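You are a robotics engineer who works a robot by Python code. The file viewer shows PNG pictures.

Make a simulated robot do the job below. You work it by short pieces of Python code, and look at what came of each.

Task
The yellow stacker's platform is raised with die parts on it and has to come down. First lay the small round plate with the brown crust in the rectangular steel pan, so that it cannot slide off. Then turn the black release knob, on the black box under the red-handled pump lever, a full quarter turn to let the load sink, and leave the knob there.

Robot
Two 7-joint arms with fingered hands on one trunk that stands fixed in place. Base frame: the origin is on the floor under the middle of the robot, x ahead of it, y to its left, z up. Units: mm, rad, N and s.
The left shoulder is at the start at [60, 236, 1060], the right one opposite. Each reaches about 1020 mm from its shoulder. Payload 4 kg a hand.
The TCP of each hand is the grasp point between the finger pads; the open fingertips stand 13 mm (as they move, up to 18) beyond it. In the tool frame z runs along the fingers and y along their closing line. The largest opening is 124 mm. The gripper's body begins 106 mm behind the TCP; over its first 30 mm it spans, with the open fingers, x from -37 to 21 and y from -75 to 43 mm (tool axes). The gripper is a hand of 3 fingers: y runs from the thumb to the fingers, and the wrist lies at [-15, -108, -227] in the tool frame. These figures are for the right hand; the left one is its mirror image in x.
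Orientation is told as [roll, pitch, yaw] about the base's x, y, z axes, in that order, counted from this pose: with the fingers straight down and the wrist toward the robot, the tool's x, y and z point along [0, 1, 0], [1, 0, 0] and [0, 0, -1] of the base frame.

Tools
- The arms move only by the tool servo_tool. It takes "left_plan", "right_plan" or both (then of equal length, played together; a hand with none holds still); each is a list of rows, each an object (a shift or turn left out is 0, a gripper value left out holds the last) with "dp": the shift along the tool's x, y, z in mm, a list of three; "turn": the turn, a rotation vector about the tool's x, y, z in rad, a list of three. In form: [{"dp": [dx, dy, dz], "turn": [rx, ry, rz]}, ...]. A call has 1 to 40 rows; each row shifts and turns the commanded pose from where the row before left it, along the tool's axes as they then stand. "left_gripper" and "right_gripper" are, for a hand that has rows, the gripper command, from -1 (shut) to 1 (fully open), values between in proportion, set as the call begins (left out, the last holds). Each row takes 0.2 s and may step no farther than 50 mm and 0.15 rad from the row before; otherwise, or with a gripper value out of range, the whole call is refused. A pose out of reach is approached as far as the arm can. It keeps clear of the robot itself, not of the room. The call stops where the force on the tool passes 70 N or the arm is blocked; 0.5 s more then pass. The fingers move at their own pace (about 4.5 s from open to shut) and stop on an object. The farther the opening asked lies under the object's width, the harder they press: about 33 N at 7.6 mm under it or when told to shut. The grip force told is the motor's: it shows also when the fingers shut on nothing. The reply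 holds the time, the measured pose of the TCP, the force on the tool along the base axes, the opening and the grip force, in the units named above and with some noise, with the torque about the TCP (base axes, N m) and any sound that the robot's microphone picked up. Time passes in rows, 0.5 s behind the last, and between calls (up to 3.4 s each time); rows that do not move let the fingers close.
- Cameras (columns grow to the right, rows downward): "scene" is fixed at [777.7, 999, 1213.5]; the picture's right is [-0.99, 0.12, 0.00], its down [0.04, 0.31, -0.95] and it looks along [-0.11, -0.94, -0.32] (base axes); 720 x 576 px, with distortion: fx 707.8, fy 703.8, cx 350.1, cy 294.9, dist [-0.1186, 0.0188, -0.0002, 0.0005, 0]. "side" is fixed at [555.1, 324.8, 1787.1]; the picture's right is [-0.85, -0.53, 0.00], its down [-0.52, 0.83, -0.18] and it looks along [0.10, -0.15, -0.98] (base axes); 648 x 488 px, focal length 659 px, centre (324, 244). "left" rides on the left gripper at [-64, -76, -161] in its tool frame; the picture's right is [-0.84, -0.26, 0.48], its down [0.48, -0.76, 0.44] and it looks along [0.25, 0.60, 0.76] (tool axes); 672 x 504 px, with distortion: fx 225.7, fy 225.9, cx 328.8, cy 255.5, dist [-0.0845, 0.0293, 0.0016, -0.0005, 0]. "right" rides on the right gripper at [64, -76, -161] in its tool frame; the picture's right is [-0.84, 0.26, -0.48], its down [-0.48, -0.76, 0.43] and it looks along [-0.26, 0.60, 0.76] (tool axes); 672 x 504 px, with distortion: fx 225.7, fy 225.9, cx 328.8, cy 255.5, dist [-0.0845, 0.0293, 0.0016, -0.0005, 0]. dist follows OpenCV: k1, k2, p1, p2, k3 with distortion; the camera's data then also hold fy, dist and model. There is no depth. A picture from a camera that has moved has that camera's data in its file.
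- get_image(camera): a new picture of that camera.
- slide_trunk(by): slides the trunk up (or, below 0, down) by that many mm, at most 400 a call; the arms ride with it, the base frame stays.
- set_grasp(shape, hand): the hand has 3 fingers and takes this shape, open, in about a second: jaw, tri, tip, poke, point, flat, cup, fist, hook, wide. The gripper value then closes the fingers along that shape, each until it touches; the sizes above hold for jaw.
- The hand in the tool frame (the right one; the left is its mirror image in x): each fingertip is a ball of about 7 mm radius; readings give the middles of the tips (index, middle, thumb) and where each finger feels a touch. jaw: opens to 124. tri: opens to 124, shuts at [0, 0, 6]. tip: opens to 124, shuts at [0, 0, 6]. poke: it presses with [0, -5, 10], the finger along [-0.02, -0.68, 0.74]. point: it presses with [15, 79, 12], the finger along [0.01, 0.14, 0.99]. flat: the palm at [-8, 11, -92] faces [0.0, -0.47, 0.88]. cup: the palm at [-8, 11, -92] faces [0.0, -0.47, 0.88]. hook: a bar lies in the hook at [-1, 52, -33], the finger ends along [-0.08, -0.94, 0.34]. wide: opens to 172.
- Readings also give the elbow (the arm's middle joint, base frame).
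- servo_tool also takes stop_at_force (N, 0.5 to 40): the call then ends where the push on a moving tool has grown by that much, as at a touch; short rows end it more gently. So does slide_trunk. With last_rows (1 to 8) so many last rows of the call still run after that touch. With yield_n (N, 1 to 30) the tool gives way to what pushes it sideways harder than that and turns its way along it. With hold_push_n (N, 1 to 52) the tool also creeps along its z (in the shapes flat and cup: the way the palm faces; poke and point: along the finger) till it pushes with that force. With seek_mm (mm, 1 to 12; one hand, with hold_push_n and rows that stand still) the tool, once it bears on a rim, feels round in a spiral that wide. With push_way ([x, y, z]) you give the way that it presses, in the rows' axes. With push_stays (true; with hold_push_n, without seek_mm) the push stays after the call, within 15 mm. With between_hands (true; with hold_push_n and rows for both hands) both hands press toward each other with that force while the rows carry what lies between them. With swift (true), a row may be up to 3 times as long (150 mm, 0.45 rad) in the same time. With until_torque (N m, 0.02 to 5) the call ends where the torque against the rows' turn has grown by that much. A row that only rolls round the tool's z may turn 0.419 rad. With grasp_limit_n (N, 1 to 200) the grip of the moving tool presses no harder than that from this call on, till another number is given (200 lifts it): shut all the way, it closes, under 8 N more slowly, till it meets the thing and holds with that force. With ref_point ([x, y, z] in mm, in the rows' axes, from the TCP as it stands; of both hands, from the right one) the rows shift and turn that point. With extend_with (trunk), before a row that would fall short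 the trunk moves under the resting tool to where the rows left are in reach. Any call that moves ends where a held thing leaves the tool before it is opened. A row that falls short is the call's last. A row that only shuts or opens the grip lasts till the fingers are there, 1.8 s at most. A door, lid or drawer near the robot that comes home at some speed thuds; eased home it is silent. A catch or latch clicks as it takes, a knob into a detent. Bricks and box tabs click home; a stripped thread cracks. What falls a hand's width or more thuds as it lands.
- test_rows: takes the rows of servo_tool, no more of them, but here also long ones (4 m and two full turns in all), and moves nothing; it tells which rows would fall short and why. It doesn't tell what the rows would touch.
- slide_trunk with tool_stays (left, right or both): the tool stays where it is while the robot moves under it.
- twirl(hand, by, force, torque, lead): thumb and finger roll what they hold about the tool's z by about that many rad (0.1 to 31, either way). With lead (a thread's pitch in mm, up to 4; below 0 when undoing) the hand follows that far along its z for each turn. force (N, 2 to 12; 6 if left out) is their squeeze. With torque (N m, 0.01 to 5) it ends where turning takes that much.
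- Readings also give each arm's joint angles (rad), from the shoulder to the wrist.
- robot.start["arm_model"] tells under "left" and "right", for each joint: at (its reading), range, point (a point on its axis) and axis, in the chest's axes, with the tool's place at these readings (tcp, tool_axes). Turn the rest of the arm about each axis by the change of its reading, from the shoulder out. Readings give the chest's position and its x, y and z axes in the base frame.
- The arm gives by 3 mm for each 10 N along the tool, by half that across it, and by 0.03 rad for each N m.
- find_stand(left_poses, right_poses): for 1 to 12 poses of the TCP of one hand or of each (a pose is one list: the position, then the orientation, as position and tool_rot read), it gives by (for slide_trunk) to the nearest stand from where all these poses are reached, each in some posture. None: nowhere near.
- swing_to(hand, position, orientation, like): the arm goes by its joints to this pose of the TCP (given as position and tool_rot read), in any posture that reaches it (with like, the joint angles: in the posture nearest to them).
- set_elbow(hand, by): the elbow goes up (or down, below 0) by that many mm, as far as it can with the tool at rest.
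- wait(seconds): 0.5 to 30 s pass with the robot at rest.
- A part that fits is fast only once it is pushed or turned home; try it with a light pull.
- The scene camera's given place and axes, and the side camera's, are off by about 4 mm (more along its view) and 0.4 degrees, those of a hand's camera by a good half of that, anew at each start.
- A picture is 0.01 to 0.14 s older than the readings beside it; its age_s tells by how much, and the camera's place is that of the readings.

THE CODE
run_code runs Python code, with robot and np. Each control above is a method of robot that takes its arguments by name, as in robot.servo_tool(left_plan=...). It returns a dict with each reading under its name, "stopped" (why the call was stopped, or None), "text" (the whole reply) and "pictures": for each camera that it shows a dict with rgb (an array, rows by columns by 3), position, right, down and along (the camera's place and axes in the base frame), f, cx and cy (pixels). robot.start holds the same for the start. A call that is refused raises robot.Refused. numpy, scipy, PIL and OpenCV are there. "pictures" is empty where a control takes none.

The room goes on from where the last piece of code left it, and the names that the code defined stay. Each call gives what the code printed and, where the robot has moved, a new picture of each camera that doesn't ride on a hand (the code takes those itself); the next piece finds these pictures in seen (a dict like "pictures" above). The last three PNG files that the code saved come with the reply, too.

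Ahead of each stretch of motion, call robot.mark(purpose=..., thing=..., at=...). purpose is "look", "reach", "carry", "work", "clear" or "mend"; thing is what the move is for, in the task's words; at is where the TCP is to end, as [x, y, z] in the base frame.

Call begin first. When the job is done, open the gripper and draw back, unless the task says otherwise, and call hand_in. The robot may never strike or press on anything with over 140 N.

Request:
begin()

```text
The code runs in /workdir/runs/start0.
t: 0.0
left_position: [470.9, 391.6, 1064.0]
left_tool_rot: [-0.001, 0.002, 0.0]
left_force: [-0.2, -0.1, 0.9]
left_wrist_torque: [-0.01, 0.0, 0.0]
left_opening: 123.6
left_grasp_force: 0.0
left_shape: jaw
left_fingertips: [[-7.7, 69.4, 5.2], [8.7, 69.1, 4.8], [0.6, -68.5, 2.8]]
left_joint angles: [0.278, -0.201, 0.016, 2.208, -0.255, 0.431, -0.187]
left_elbow: [20.0, 360.7, 1435.3]
right_position: [616.0, -56.8, 1064.5]
right_tool_rot: [-0.002, 0.001, 0.0]
right_force: [0.0, 0.4, -0.2]
right_wrist_torque: [0.02, 0.0, 0.01]
right_opening: 123.6
right_grasp_force: 0.0
right_shape: jaw
right_fingertips: [[7.3, 68.6, 4.7], [-8.8, 69.8, 4.7], [-0.6, -69.2, 2.6]]
right_joint angles: [-0.41, 0.382, 0.087, 1.836, -1.012, 0.703, 1.096]
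right_elbow: [223.5, -287.2, 1418.6]
trunk travel left (down, up): [-423.0, 167.0]
chest position: [1.5, 0.1, 1059.8]
chest axes: [[1.0, 0.0, -0.0013], [0.0, 1.0, -0.0006], [0.0013, 0.0006, 1.0]]
at 0 s; pictures: scene, side
```

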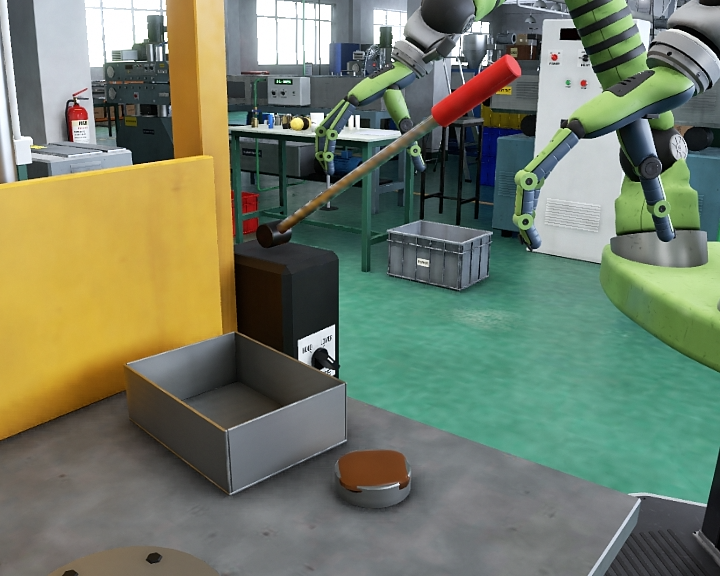

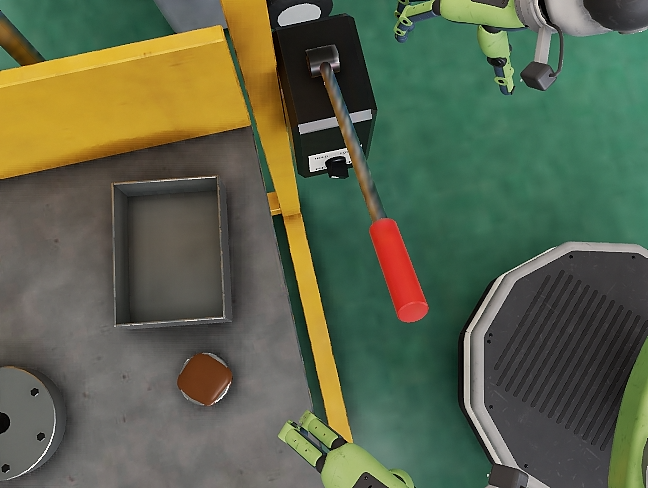

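```python
import numpy as np, cv2
from PIL import Image
print(robot.start.keys())
P={}
for c in ['scene','side','left','right']:
    r=robot.get_image(camera=c)
    P[c]=r['pictures'][c]
    print(c,{k:(v if k!='rgb' else v.shape) for k,v in P[c].items()})
def crop(p,box,s,name):
    im=Image.fromarray(np.array(p['rgb']).astype(np.uint8)).crop(box)
    im=im.resize((im.width*s,im.height*s),Image.BICUBIC); im.save(name)
Image.fromarray(P['left']['rgb']).resize((1344,1008),Image.BICUBIC).save('l.png')
Image.fromarray(P['right']['rgb']).resize((1344,1008),Image.BICUBIC).save('r.png')
crop(P['scene'],(270,300,430,520),5,'s.png')
print(robot.start['arm_model'])
```

```text
dict_keys(['stopped', 'text', 't', 'left_position', 'left_tool_rot', 'left_force', 'left_wrist_torque', 'left_opening', 'left_grasp_force', 'left_shape', 'left_fingertips', 'left_joint angles', 'left_elbow', 'right_position', 'right_tool_rot', 'right_force', 'right_wrist_torque', 'right_opening', 'right_grasp_force', 'right_shape', 'right_fingertips', 'right_joint angles', 'right_elbow', 'trunk travel left (down, up)', 'chest position', 'chest axes', 'pictures', 'arm_model'])
scene {'position': array([ 777.7,  999. , 1213.5]), 'right': array([-0.9932,  0.1167,  0.    ]), 'down': array([ 0.037 ,  0.3145, -0.9486]), 'along': array([-0.1107, -0.9421, -0.3166]), 'f': 707.8, 'cx': 350.1, 'cy': 294.9, 'fy': 703.8, 'dist': array([-0.1186,  0.0188, -0.0002,  0.0005,  0.    ]), 'model': 'radial', 'age_s': 0.102, 'rgb': (576, 720, 3)}
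side {'position': array([ 555.1,  324.8, 1787.1]), 'right': array([-0.8469, -0.5318,  0.    ]), 'down': array([-0.5229,  0.8327, -0.1821]), 'along': array([ 0.0968, -0.1542, -0.9833]), 'f': 659.3, 'cx': 324.0, 'cy': 244.0, 'age_s': 0.066, 'rgb': (488, 648, 3)}
left {'position': array([ 395.5,  327.3, 1223.9]), 'right': array([-0.2579, -0.837 , -0.4826]), 'down': array([-0.7601,  0.4842, -0.4335]), 'along': array([ 0.5965,  0.255 , -0.761 ]), 'f': 225.7, 'cx': 328.8, 'cy': 255.5, 'fy': 225.9, 'dist': array([-0.0845,  0.0293,  0.0016, -0.0005,  0.    ]), 'model': 'radial', 'age_s': 0.037, 'rgb': (504, 672, 3)}
right {'position': array([ 540.1,    7.8, 1226.4]), 'right': array([ 0.2576, -0.8362,  0.4842]), 'down': array([-0.7606, -0.4844, -0.432 ]), 'along': array([ 0.5959, -0.2571, -0.7608]), 'f': 225.7, 'cx': 328.8, 'cy': 255.5, 'fy': 225.9, 'dist': array([-0.0845,  0.0293,  0.0016, -0.0005,  0.    ]), 'model': 'radial', 'age_s': 0.045, 'rgb': (504, 672, 3)}
{'left': {'at': [0.27821, -0.20019, 0.01571, 2.20697, -0.25552, 0.43127, -0.1864], 'range': [[-2.25147, 2.25147], [-1.46608, 2.05949], [-2.56563, 2.56563], [0.03491, 2.56563], [-2.86234, 2.86234], [-2.00713, 2.00713], [-3.00197, 3.00197]], 'point': [[58.8, 176.0, -161.2], [58.6, 235.0, 0.5], [35.7, 268.8, 112.5], [19.3, 360.0, 377.9], [139.4, 385.4, 353.3], [360.5, 405.0, 232.8], [402.7, 405.0, 177.0]], 'axis': [[-0.0012, 0.3423, 0.9396], [-0.2742, 0.9035, -0.3295], [0.1924, -0.2842, -0.9393], [-0.2593, 0.9084, -0.328], [-0.8756, -0.0778, 0.4768], [-0.1478, 0.9828, -0.1111], [-0.6032, -0.0005, 0.7976]], 'slides': [False, False, False, False, False, False, False], 'tcp': [468.5, 390.0, 6.3], 'tool_axes': [[0.0, 1.0, 0.0006], [1.0, 0.0, 0.0017], [0.0017, 0.0006, -1.0]]}, 'right': {'at': [-0.40963, 0.3817, 0.08674, 1.83661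, -1.01281, 0.70372, 1.09607], 'range': [[-2.25147, 2.25147], [-1.46608, 2.05949], [-2.56563, 2.56563], [0.03491, 2.56563], [-2.86234, 2.86234], [-2.00713, 2.00713], [-3.00197, 3.00197]], 'point': [[58.8, -177.1, -161.4], [58.6, -236.2, 0.2], [99.2, -257.6, 110.3], [226.0, -286.0, 359.6], [330.0, -218.7, 341.5], [505.7, -73.3, 233.0], [547.9, -73.3, 177.2]], 'axis': [[0.0012, 0.3435, -0.9392], [-0.3986, 0.8615, 0.3145], [0.3406, -0.1794, 0.923], [-0.4709, 0.8171, 0.3326], [0.6957, 0.5758, -0.4295], [-0.7095, 0.4574, -0.5361], [0.6031, 0.0005, -0.7977]], 'slides': [False, False, False, False, False, False, False], 'tcp': [613.6, -58.1, 6.5], 'tool_axes': [[0.0, 1.0, 0.0006], [1.0, 0.0, 0.0016], [0.0016, 0.0006, -1.0]]}}
at 0 s; pictures: l.png, r.png, s.png
```

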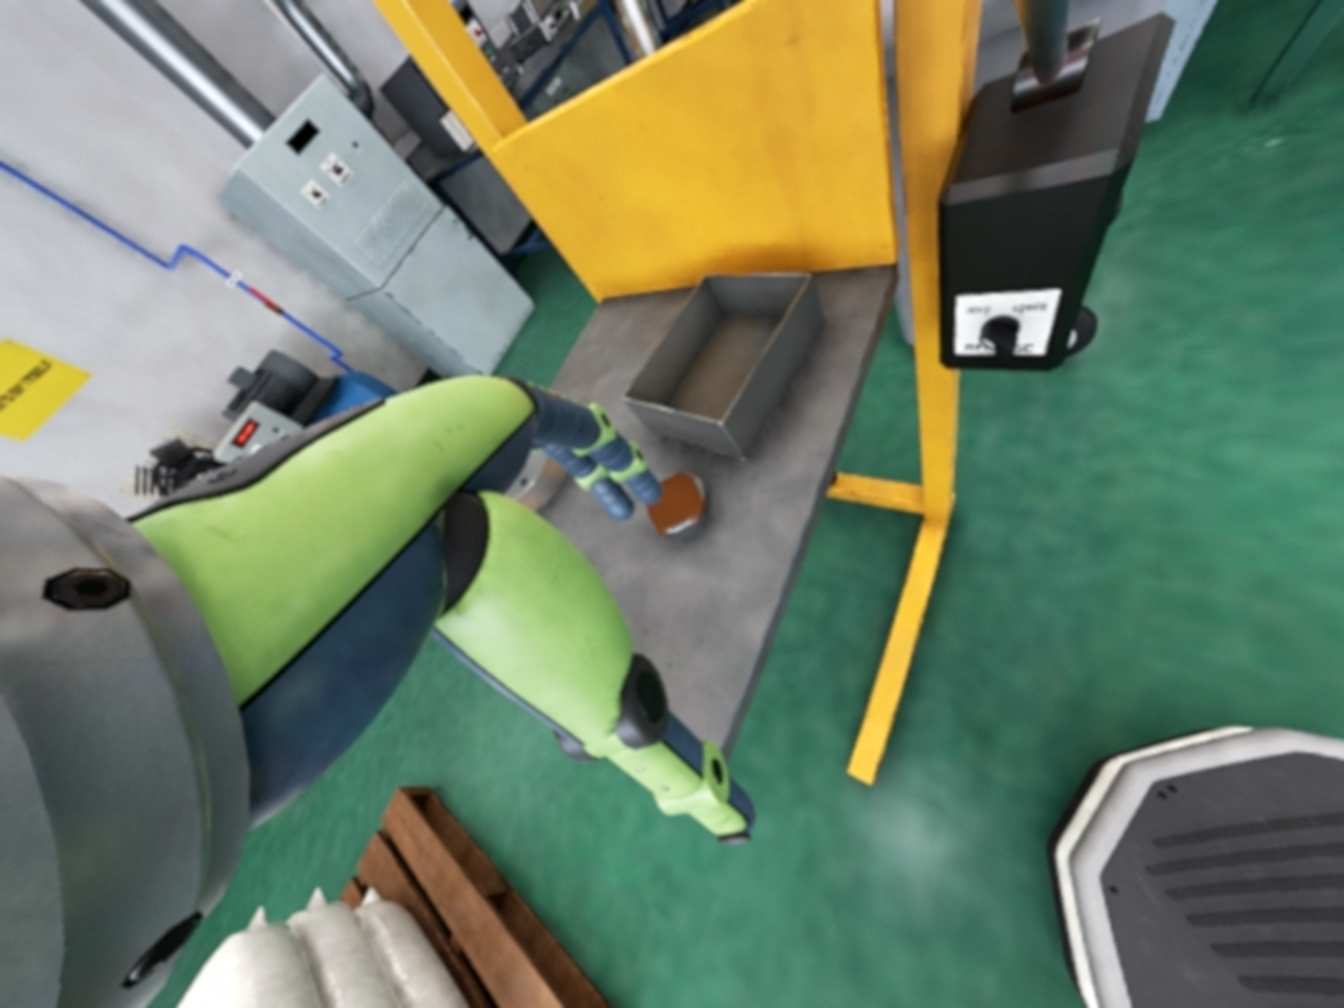

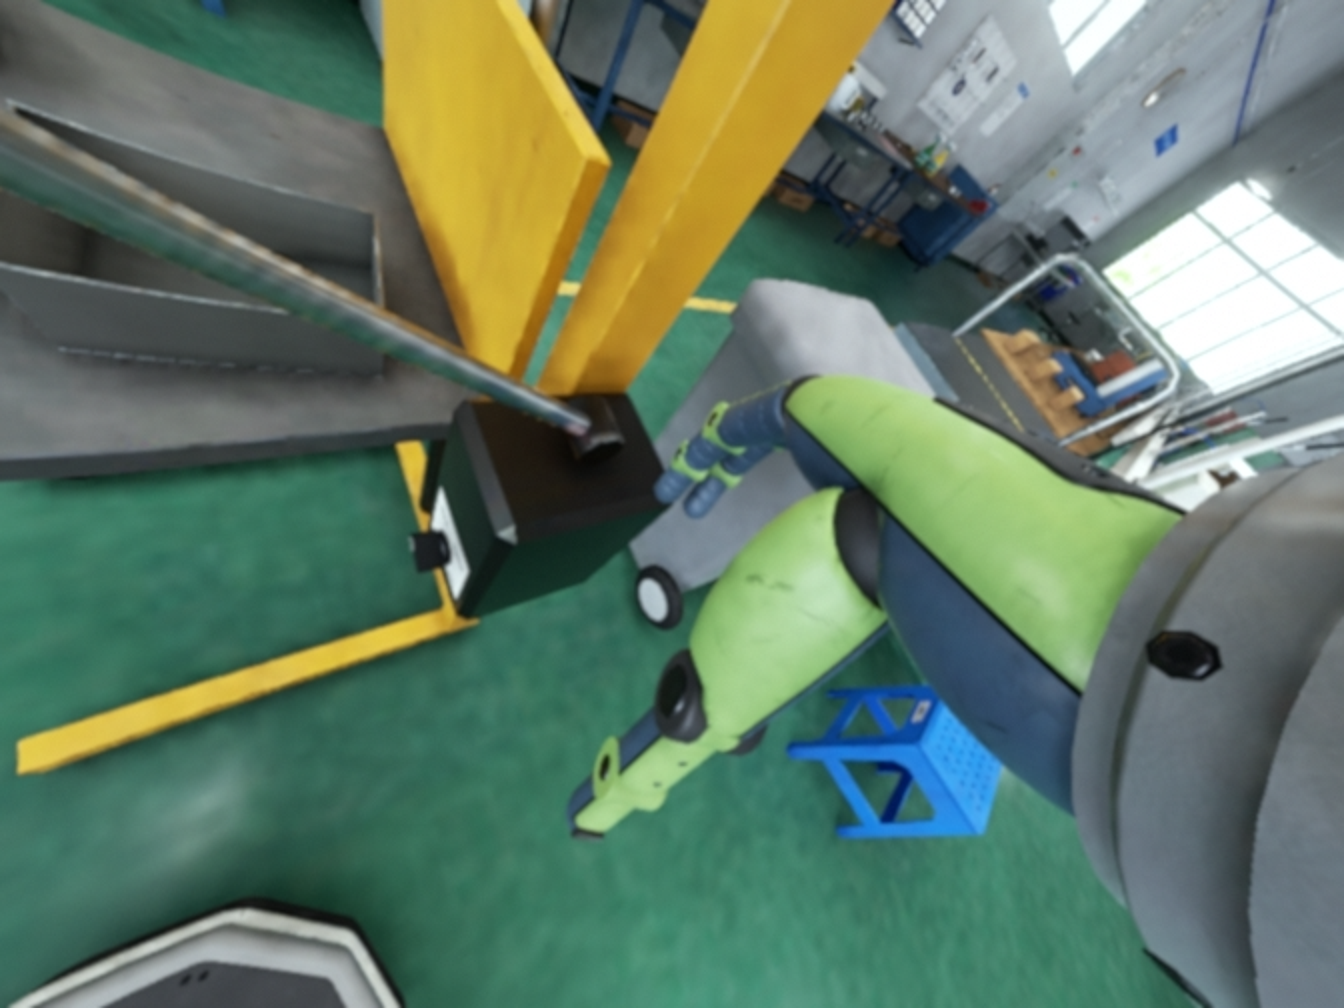

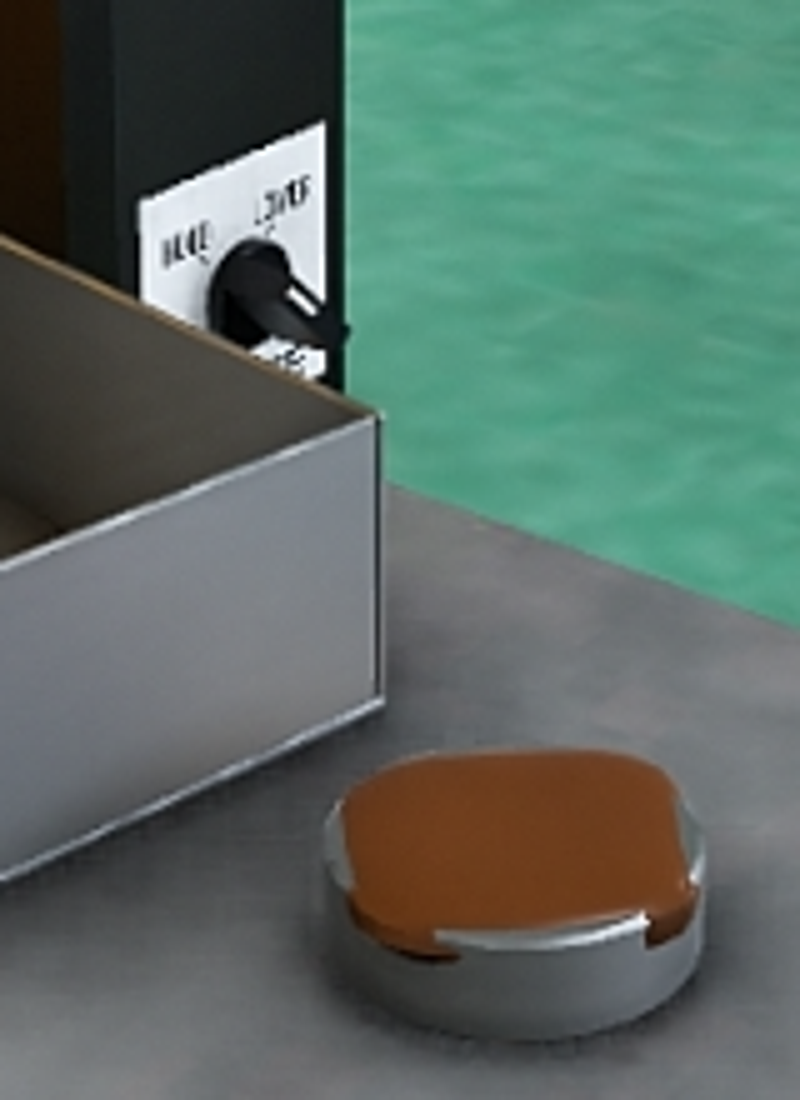

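```python
def ray(p,u,v):
    fx=p['f']; fy=p.get('fy',fx)
    K=np.array([[fx,0,p['cx']],[0,fy,p['cy']],[0,0,1.]])
    d=np.array(p.get('dist',np.zeros(5)),float)
    x,y=cv2.undistortPointsIter(np.array([[[u,v]]],float),K,d,None,None,(3,100,1e-9))[0,0]
    w=x*np.array(p['right'])+y*np.array(p['down'])+np.array(p['along'])
    return np.array(p['position'],float),w/np.linalg.norm(w)
def proj(p,X):
    X=np.atleast_2d(np.array(X,float))-p['position']
    c=np.stack([X@p['right'],X@p['down'],X@p['along']],1)
    fx=p['f']; fy=p.get('fy',fx)
    K=np.array([[fx,0,p['cx']],[0,fy,p['cy']],[0,0,1.]])
    d=np.array(p.get('dist',np.zeros(5)),float)
    return cv2.projectPoints(c,np.zeros(3),np.zeros(3),K,d)[0][:,0]
def tri(obs):
    A=np.zeros((3,3));b=np.zeros(3);R=[]
    for p,u,v in obs:
        o,w=ray(p,u,v);M=np.eye(3)-np.outer(w,w);A+=M;b+=M@o;R.append((o,M))
    X=np.linalg.solve(A,b)
    return X.round(1),[round(float(np.linalg.norm(M@(X-o))),1) for o,M in R]
def onz(p,u,v,z):
    o,w=ray(p,u,v);return o+w*(z-o[2])/w[2]
def gcrop(p,box,s,name,step=10,pts=None,gain=1.0,gamma=1.0):
    a=np.array(p['rgb']).astype(float)
    a=np.clip(255*(a/255*gain)**gamma,0,255).astype(np.uint8)
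    im=Image.fromarray(a).crop(box)
    im=np.array(im.resize((im.width*s,im.height*s),Image.BICUBIC))
    for u in range((box[0]//step+1)*step,box[2],step):
        x=int((u-box[0]+.5)*s); cv2.line(im,(x,0),(x,8),(255,255,0),1); cv2.putText(im,str(u),(x-12,20),0,0.38,(255,255,0),1)
    for v in range((box[1]//step+1)*step,box[3],step):
        y=int((v-box[1]+.5)*s); cv2.line(im,(0,y),(8,y),(255,255,0),1); cv2.putText(im,str(v),(10,y+4),0,0.38,(255,255,0),1)
    if pts is not None:
        for u,v in proj(p,pts):
            cv2.circle(im,(int((u-box[0]+.5)*s),int((v-box[1]+.5)*s)),2,(255,0,255),-1)
    Image.fromarray(im).save(name)
gcrop(P['side'],(90,160,260,420),4,'a.png',20)
gcrop(P['side'],(285,110,385,200),10,'b.png',gamma=0.6)
gcrop(P['left'],(460,125,550,200),12,'c.png',gamma=0.6)
```

```text
at 0 s; pictures: a.png, b.png, c.png
```

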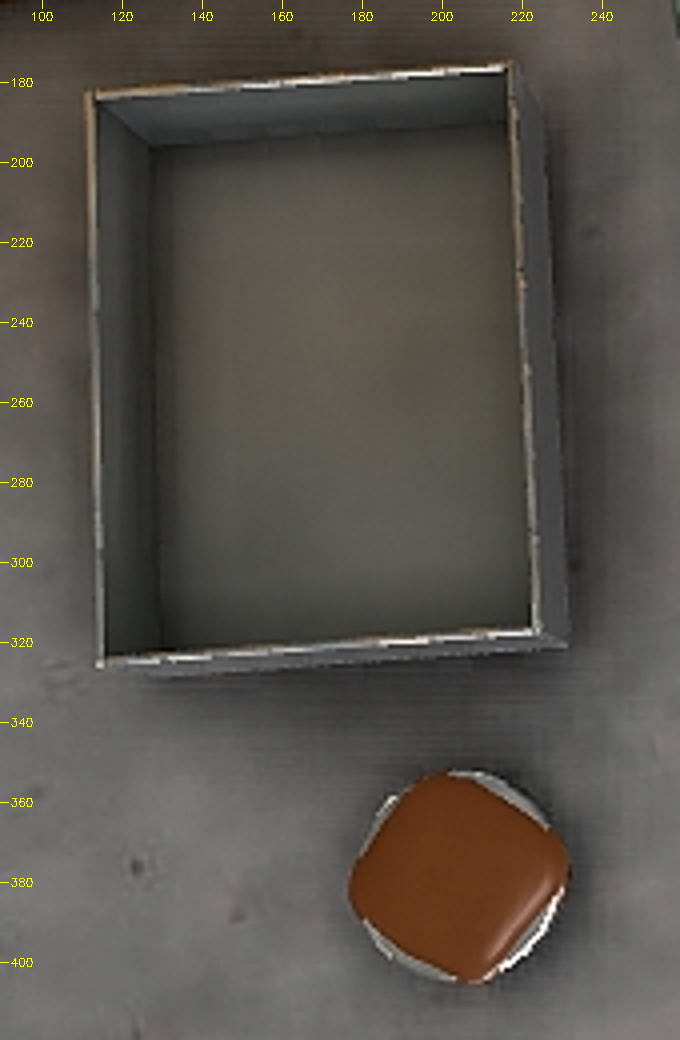

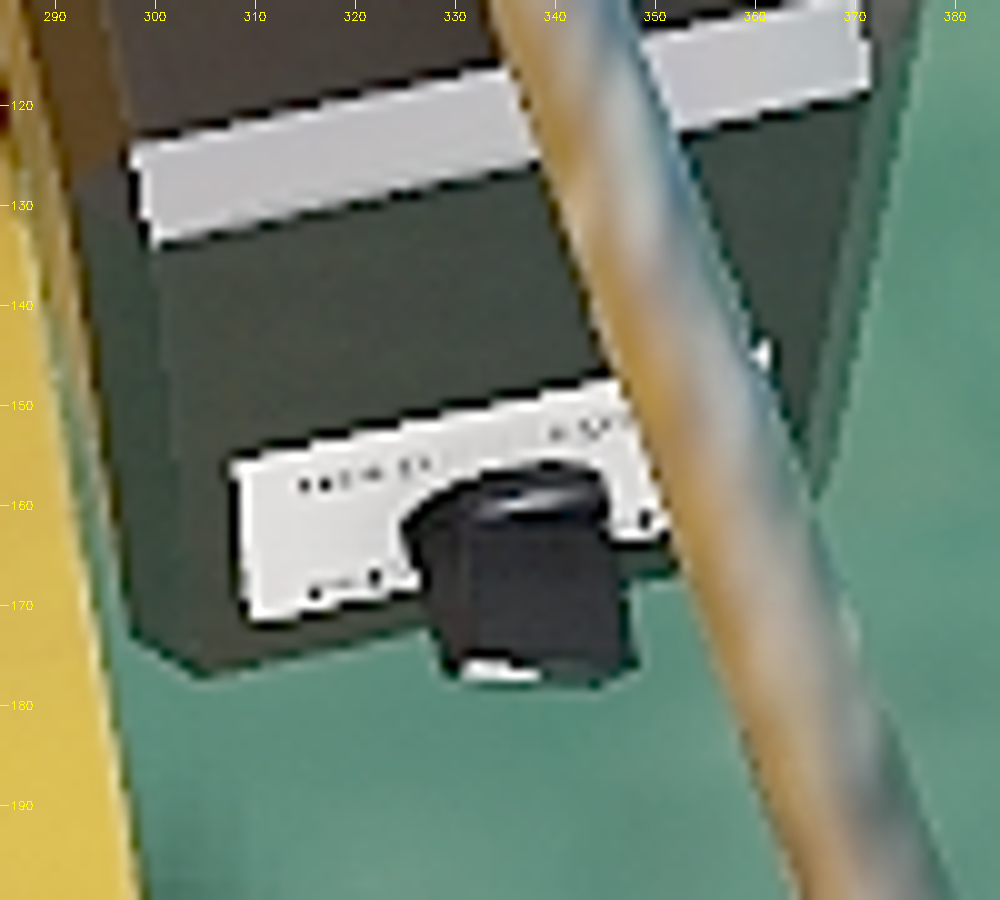

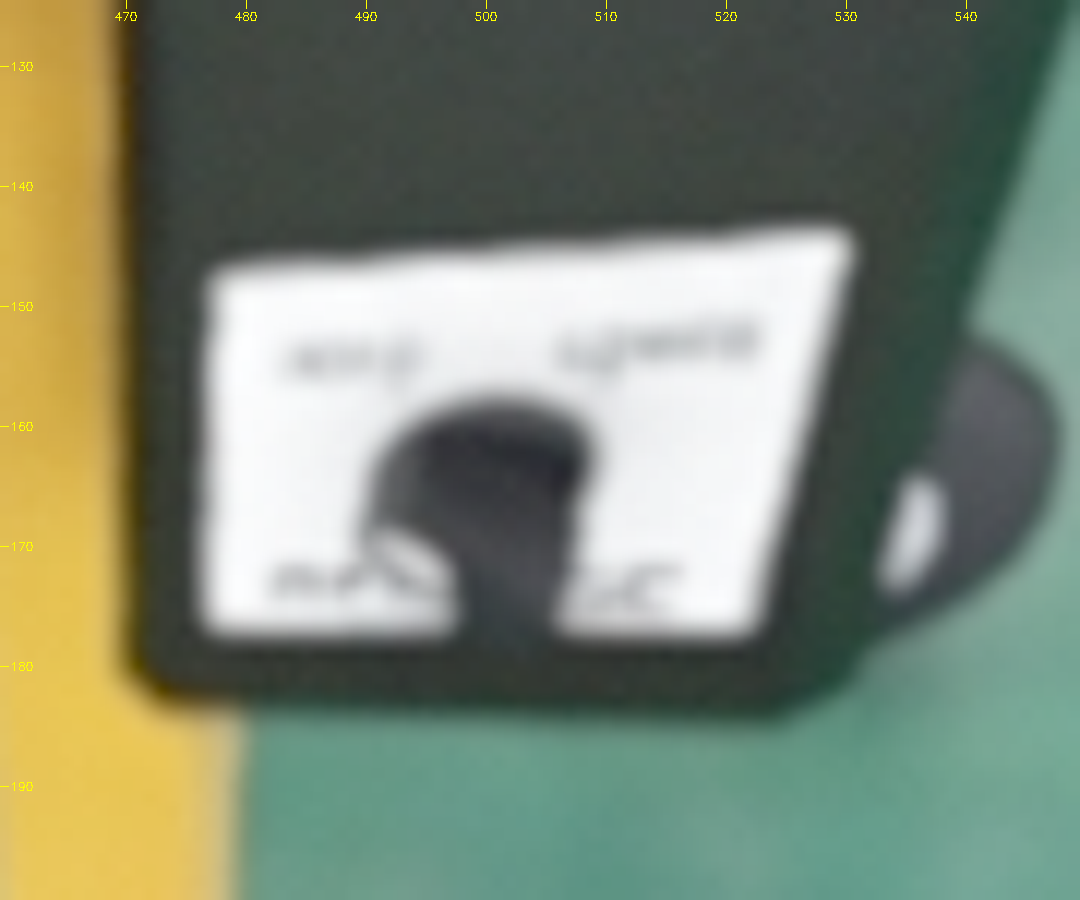

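```python
gcrop(P['scene'],(285,310,355,390),12,'a.png',gamma=0.6)
gcrop(P['right'],(190,230,260,315),12,'b.png',gamma=0.6)
gcrop(P['scene'],(110,315,430,520),4,'c.png',20)
```

```text
at 0 s; pictures: a.png, b.png, c.png
```

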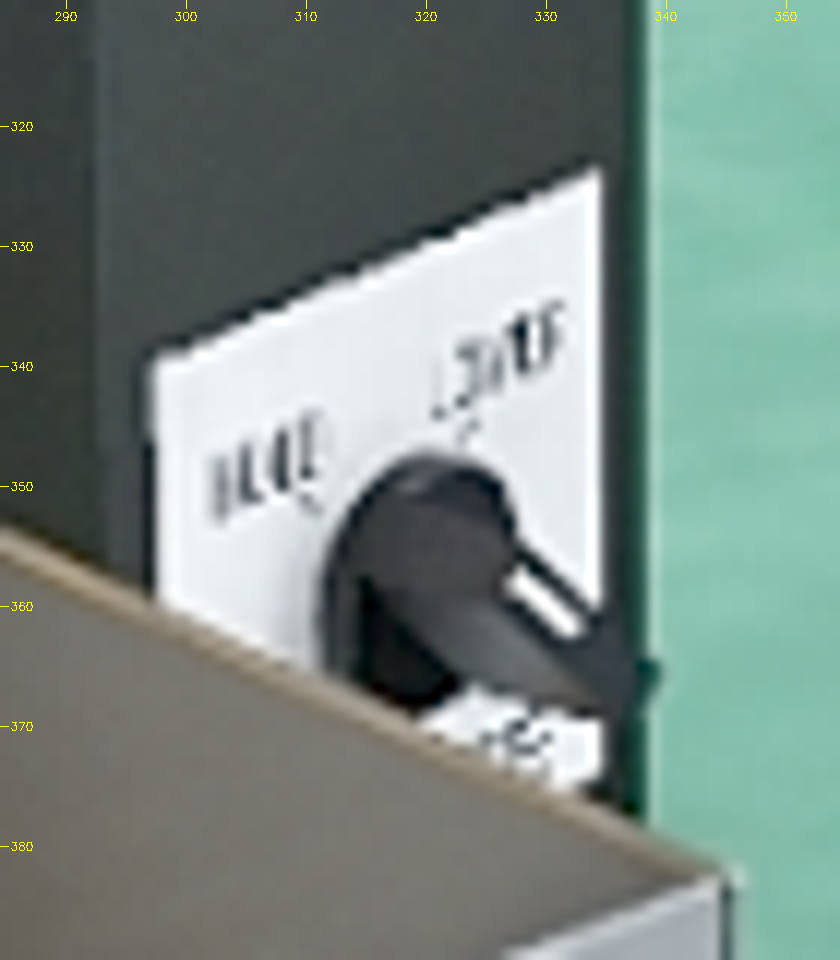

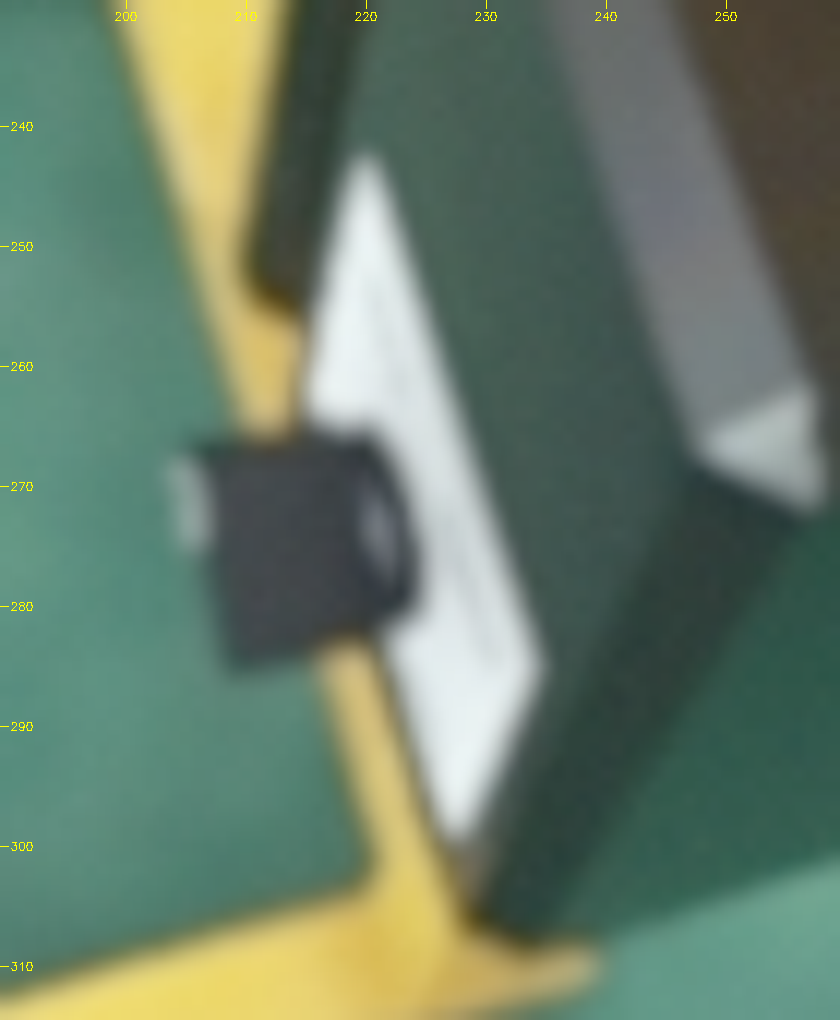

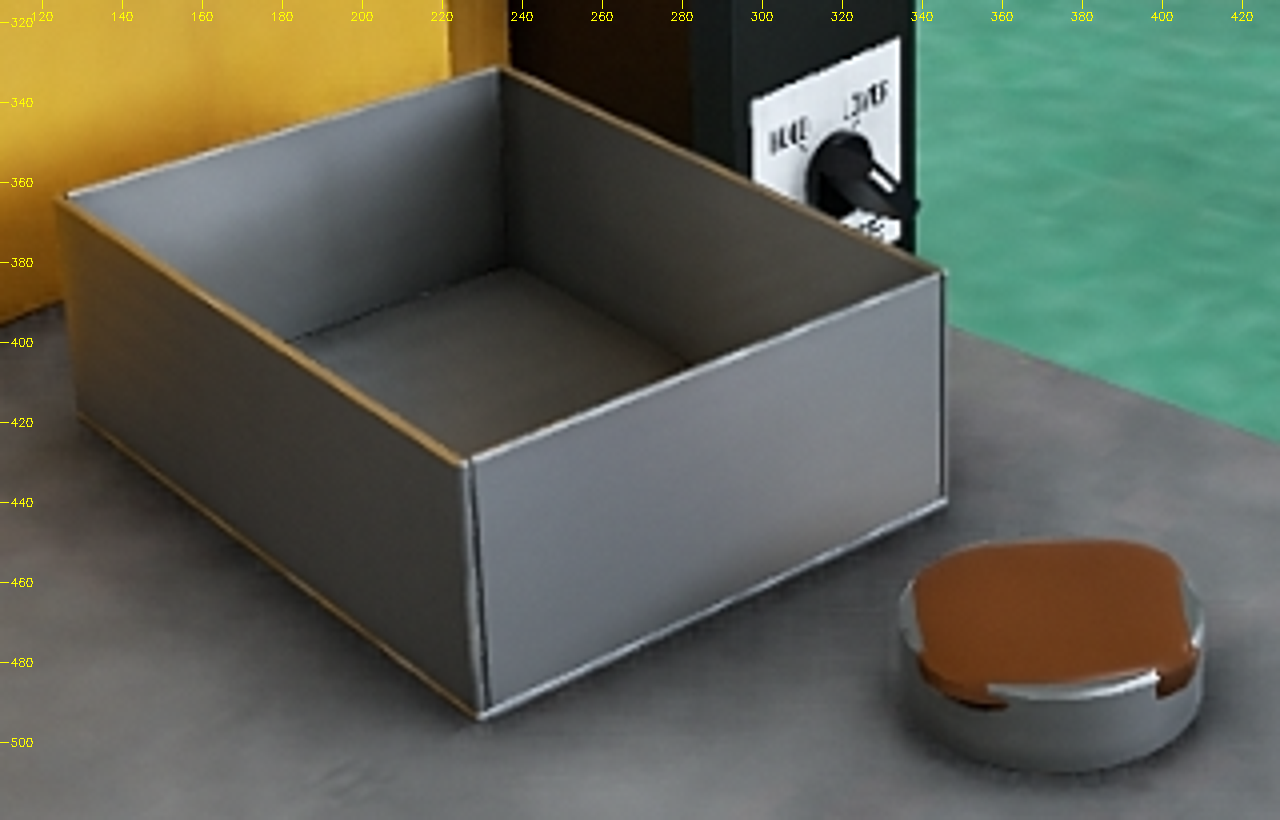

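```python
S,D,L,Rr=P['scene'],P['side'],P['left'],P['right']
f=lambda u,v:((u+.5)/2-.5,(v+.5)/2-.5)
pts={
'panA':[(S,124,363.5),(D,111.3,182.3),(L,*f(706,275))],
'panB':[(S,234.5,331.2),(D,217.5,175.5),(L,*f(810,273)),(Rr,*f(377,212))],
'panC':[(S,345.5,382),(D,224,317.8),(L,*f(722,423))],
'panD':[(S,226.5,430.5),(D,114,325.5),(L,*f(626,398)),(Rr,*f(8,102))],
'panCb':[(S,346,440),(D,231.5,321),(L,*f(742,457))],
'plate':[(S,372.5,467.5),(D,204.4,378.5),(L,*f(675,503))],
'labTL':[(S,297,339.3),(D,307.5,155.5),(L,476.8,146.5),(Rr,220,241)],
'labTR':[(S,334.6,323.3),(D,361.7,143.3),(L,531,143.2),(Rr,235,285)],
'labBR':[(S,334.8,374.3),(L,522.7,177.7),(Rr,227.5,301)],
'labBL':[(D,309.6,171.7),(L,476,177.5)],
'mark':[(S,330,359.7),(D,334.5,176.5),(L,493.6,171),(Rr,205.3,271.3)],
'handleTop':[(S,514,66),(D,412.5,311)],
'handleBot':[(S,438,116),(D,383,224)],
'pivot':[(S,274,234),(D,323,60),(L,*f(1050,75)),(Rr,*f(595,428))],
'platcorner':[(S,639,498),(L,*f(722,752))],
'backTop':[(S,212,156),(D,222,26),(Rr,*f(610,162))],
}
X={}
for k,o in pts.items():
    X[k],e=tri(o);print(k,X[k],e)
```

```text
panA [941.6 271.3 898.7] [0.8, 2.5, 2.2]
panB [822.6 200.7 932.6] [26.2, 18.0, 24.8, 52.7]
panC [704.3 343.6 898.9] [1.2, 2.1, 1.5]
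panD [821.8 430.3 899. ] [1.6, 1.2, 1.6, 2.8]
panCb [704.9 344.6 833. ] [1.9, 4.2, 3.9]
plate [688.2 429.7 848.8] [1.3, 2.0, 2.0]
labTL [743.6  79.4 843.7] [2.1, 4.6, 2.1, 1.9]
labTR [684.8  18.3 841.5] [1.6, 3.4, 1.3, 1.6]
labBR [683.9  18.8 755.4] [2.3, 0.5, 1.9]
labBL [741.2  78.8 758.3] [4.2, 4.2]
mark [696.7  75.8 807.6] [1.7, 3.8, 1.5, 1.6]
handleTop [ 514.   244.2 1211.8] [0.9, 0.9]
handleBot [ 578.7  177.8 1153.9] [0.3, 0.3]
pivot [770.9  -9.1 974.5] [1.6, 3.9, 2.0, 3.8]
platcorner [446.1 478.3 824.9] [4.6, 4.6]
backTop [ 850.6   67.8 1101.6] [4.6, 2.0, 3.0]
at 0 s; pictures: none, as the robot has not moved
```

```python
from scipy.spatial.transform import Rotation as Rot
R0=np.array([[0,1,0],[1,0,0],[0,0,-1.]]).T
def Rm(rpy): return Rot.from_euler('xyz',rpy).as_matrix()@R0
def rpy(R): return Rot.from_matrix(R@R0.T).as_euler('xyz')
st=robot.start
def tips(r,h): return np.array(r[h+'_position'])+np.array(r[h+'_fingertips'])@Rm(r[h+'_tool_rot']).T
T=np.vstack([tips(st,'left'),tips(st,'right')]);print(T)
gcrop(S,(300,120,700,270),4,'a.png',20,pts=T)
gcrop(D,(260,395,360,480),8,'b.png',10,pts=T)
gcrop(L,(285,125,430,290),7,'c.png',10,pts=T[:3])
```

```text
[[ 540.28947661  383.89480385 1058.66891308]
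 [ 539.99024441  400.29519565 1059.05311211]
 [ 402.39453581  392.1971997  1061.33640691]
 [ 684.59525111  -49.50941459 1059.71681178]
 [ 685.79528271  -65.60938239 1059.74781174]
 [ 546.79743581  -57.4051988  1061.97040649]]
at 0 s; pictures: a.png, b.png, c.png
```

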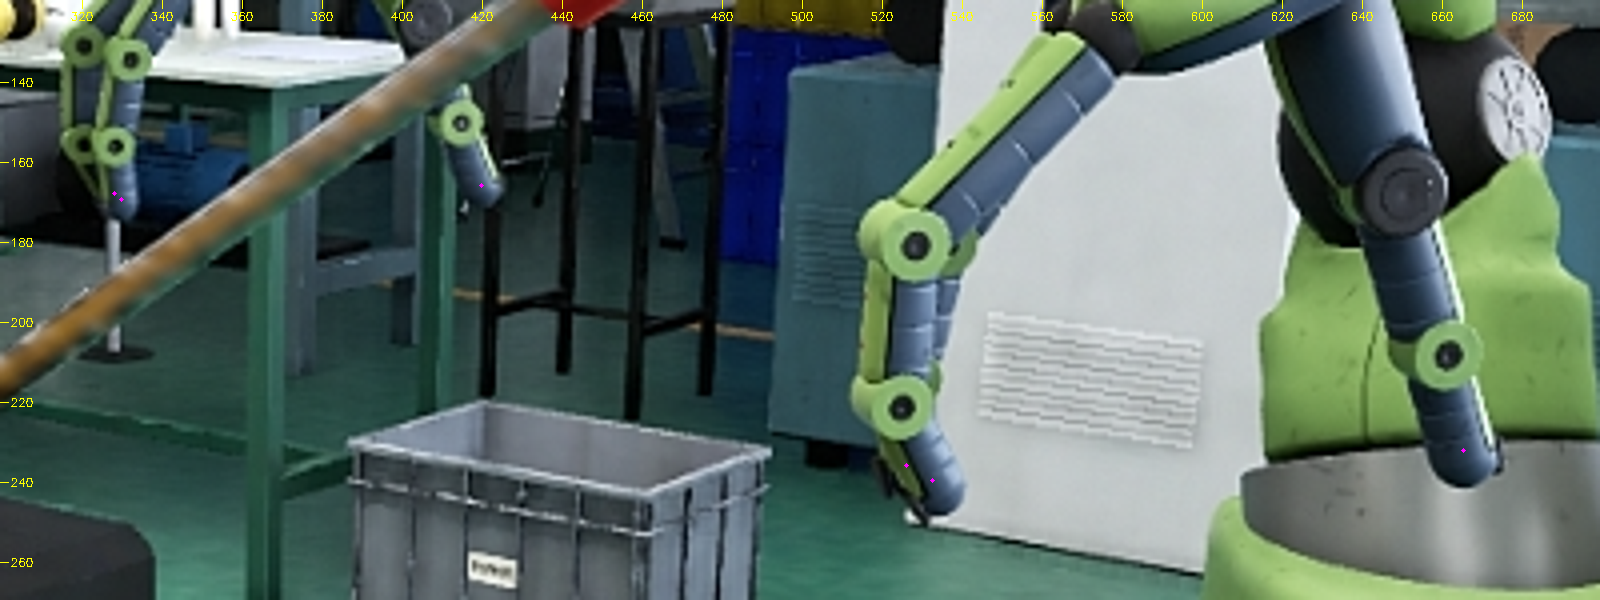

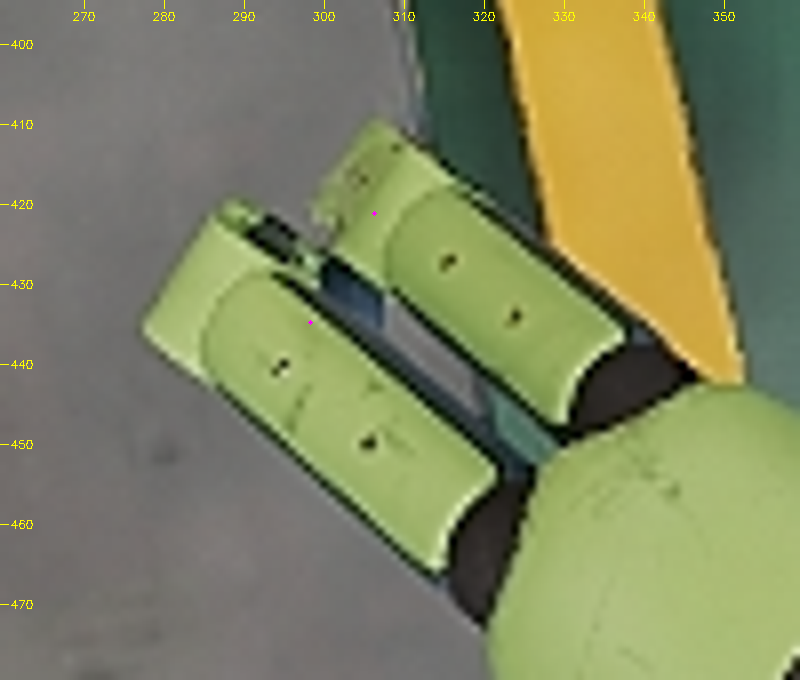

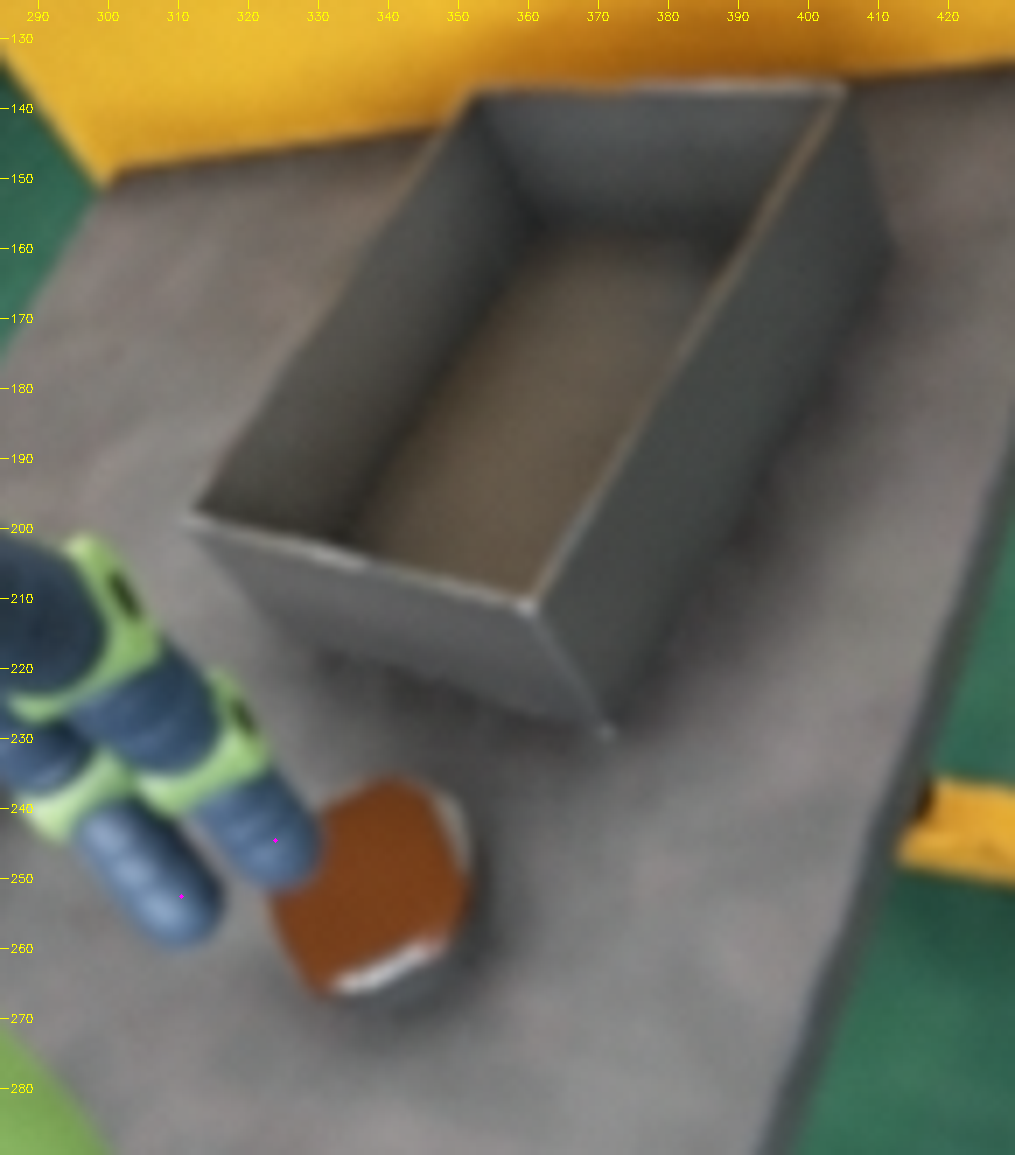

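```python
from scipy.optimize import least_squares
def adj(p,q):
    Rc=np.stack([p['right'],p['down'],p['along']],1)
    n=dict(p);R2=Rc@Rot.from_rotvec(q[3:]).as_matrix()
    n['position']=p['position']+Rc@q[:3];n['right'],n['down'],n['along']=R2.T
    return n
for k in P:P[k]['name']=k
pts['panB']=[(S,234.5,331.2),(D,217.5,175.5),(L,405,136.5)]
pts['panA'][2]=(L,352,137.2);pts['panD'][2]=(L,311.3,198.5);pts['panC'][2]=(L,360.3,211.4);pts['panCb'][2]=(L,371.2,229.3)
pts['plate'][2]=(L,337.3,251)
known=[(S,532.5,240.3,T[1]),(S,665,233,T[2]),(S,329.6,170.3,T[3]),(S,421,166.5,T[5]),(L,323.3,244.8,T[0]),(L,309.8,252.8,T[1])]
names=['scene','side','left','right']
def BA(pts,keys):
    X0=np.array([tri(pts[k])[0] for k in keys])
    def res(v):
        q=dict(zip(names,v[:24].reshape(4,6)));Xs=v[24:].reshape(-1,3);r=[]
        for n in names:
            s=1 if n in('scene','side') else .6
            r+=list(q[n]/(np.array([3,3,5,.005,.005,.005])*s))
        for k,x in zip(keys,Xs):
            for p,u,w in pts[k]: r+=list((proj(adj(p,q[p['name']]),x)[0]-[u,w])/.5)
        for p,u,w,x in known: r+=list((proj(adj(p,q[p['name']]),x)[0]-[u,w])/1.0)
        return np.array(r)
    s=least_squares(res,np.r_[np.zeros(24),X0.ravel()],loss='soft_l1',x_scale='jac')
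    return dict(zip(names,s.x[:24].reshape(4,6))),dict(zip(keys,s.x[24:].reshape(-1,3))),s
keys=['panA','panB','panC','panD','panCb','plate','labTL','labTR','labBR','labBL','mark','backTop']
Q,X2,s=BA(pts,keys)
np.set_printoptions(precision=3,suppress=True)
print(Q,s.cost)
for k in keys:print(k,X2[k].round(1))
print(robot.find_stand(left_poses=[[688,430,850,0,0,0],[823,307,855,0,0,-0.55],[823,307,980,0,0,-0.55]]))
```

```text
{'scene': array([-1.502,  1.443, -4.137,  0.002,  0.001, -0.003]), 'side': array([ 1.658, -0.13 ,  2.443, -0.001, -0.007, -0.003]), 'left': array([ 0.392, -0.299,  2.206,  0.   ,  0.001,  0.001]), 'right': array([-1.678, -0.109,  4.812,  0.001,  0.   ,  0.001])} 27.714220662650263
panA [943.7 273.4 898.6]
panB [825.  186.3 898.7]
panC [706.  345.1 898.7]
panD [824.  432.2 897.3]
panCb [705.8 345.3 830.6]
plate [690.  430.8 848.5]
labTL [745.3  80.3 842.6]
labTR [686.5  19.7 841.4]
labBR [684.1  19.5 756.3]
labBL [745.7  78.5 752. ]
mark [698.5  77.  807.1]
backTop [ 855.8   69.1 1099.2]
{'stopped': None, 'text': 'by: 0.0', 'by': 0.0, 'pictures': {}}
at 0 s; pictures: scene, side
```

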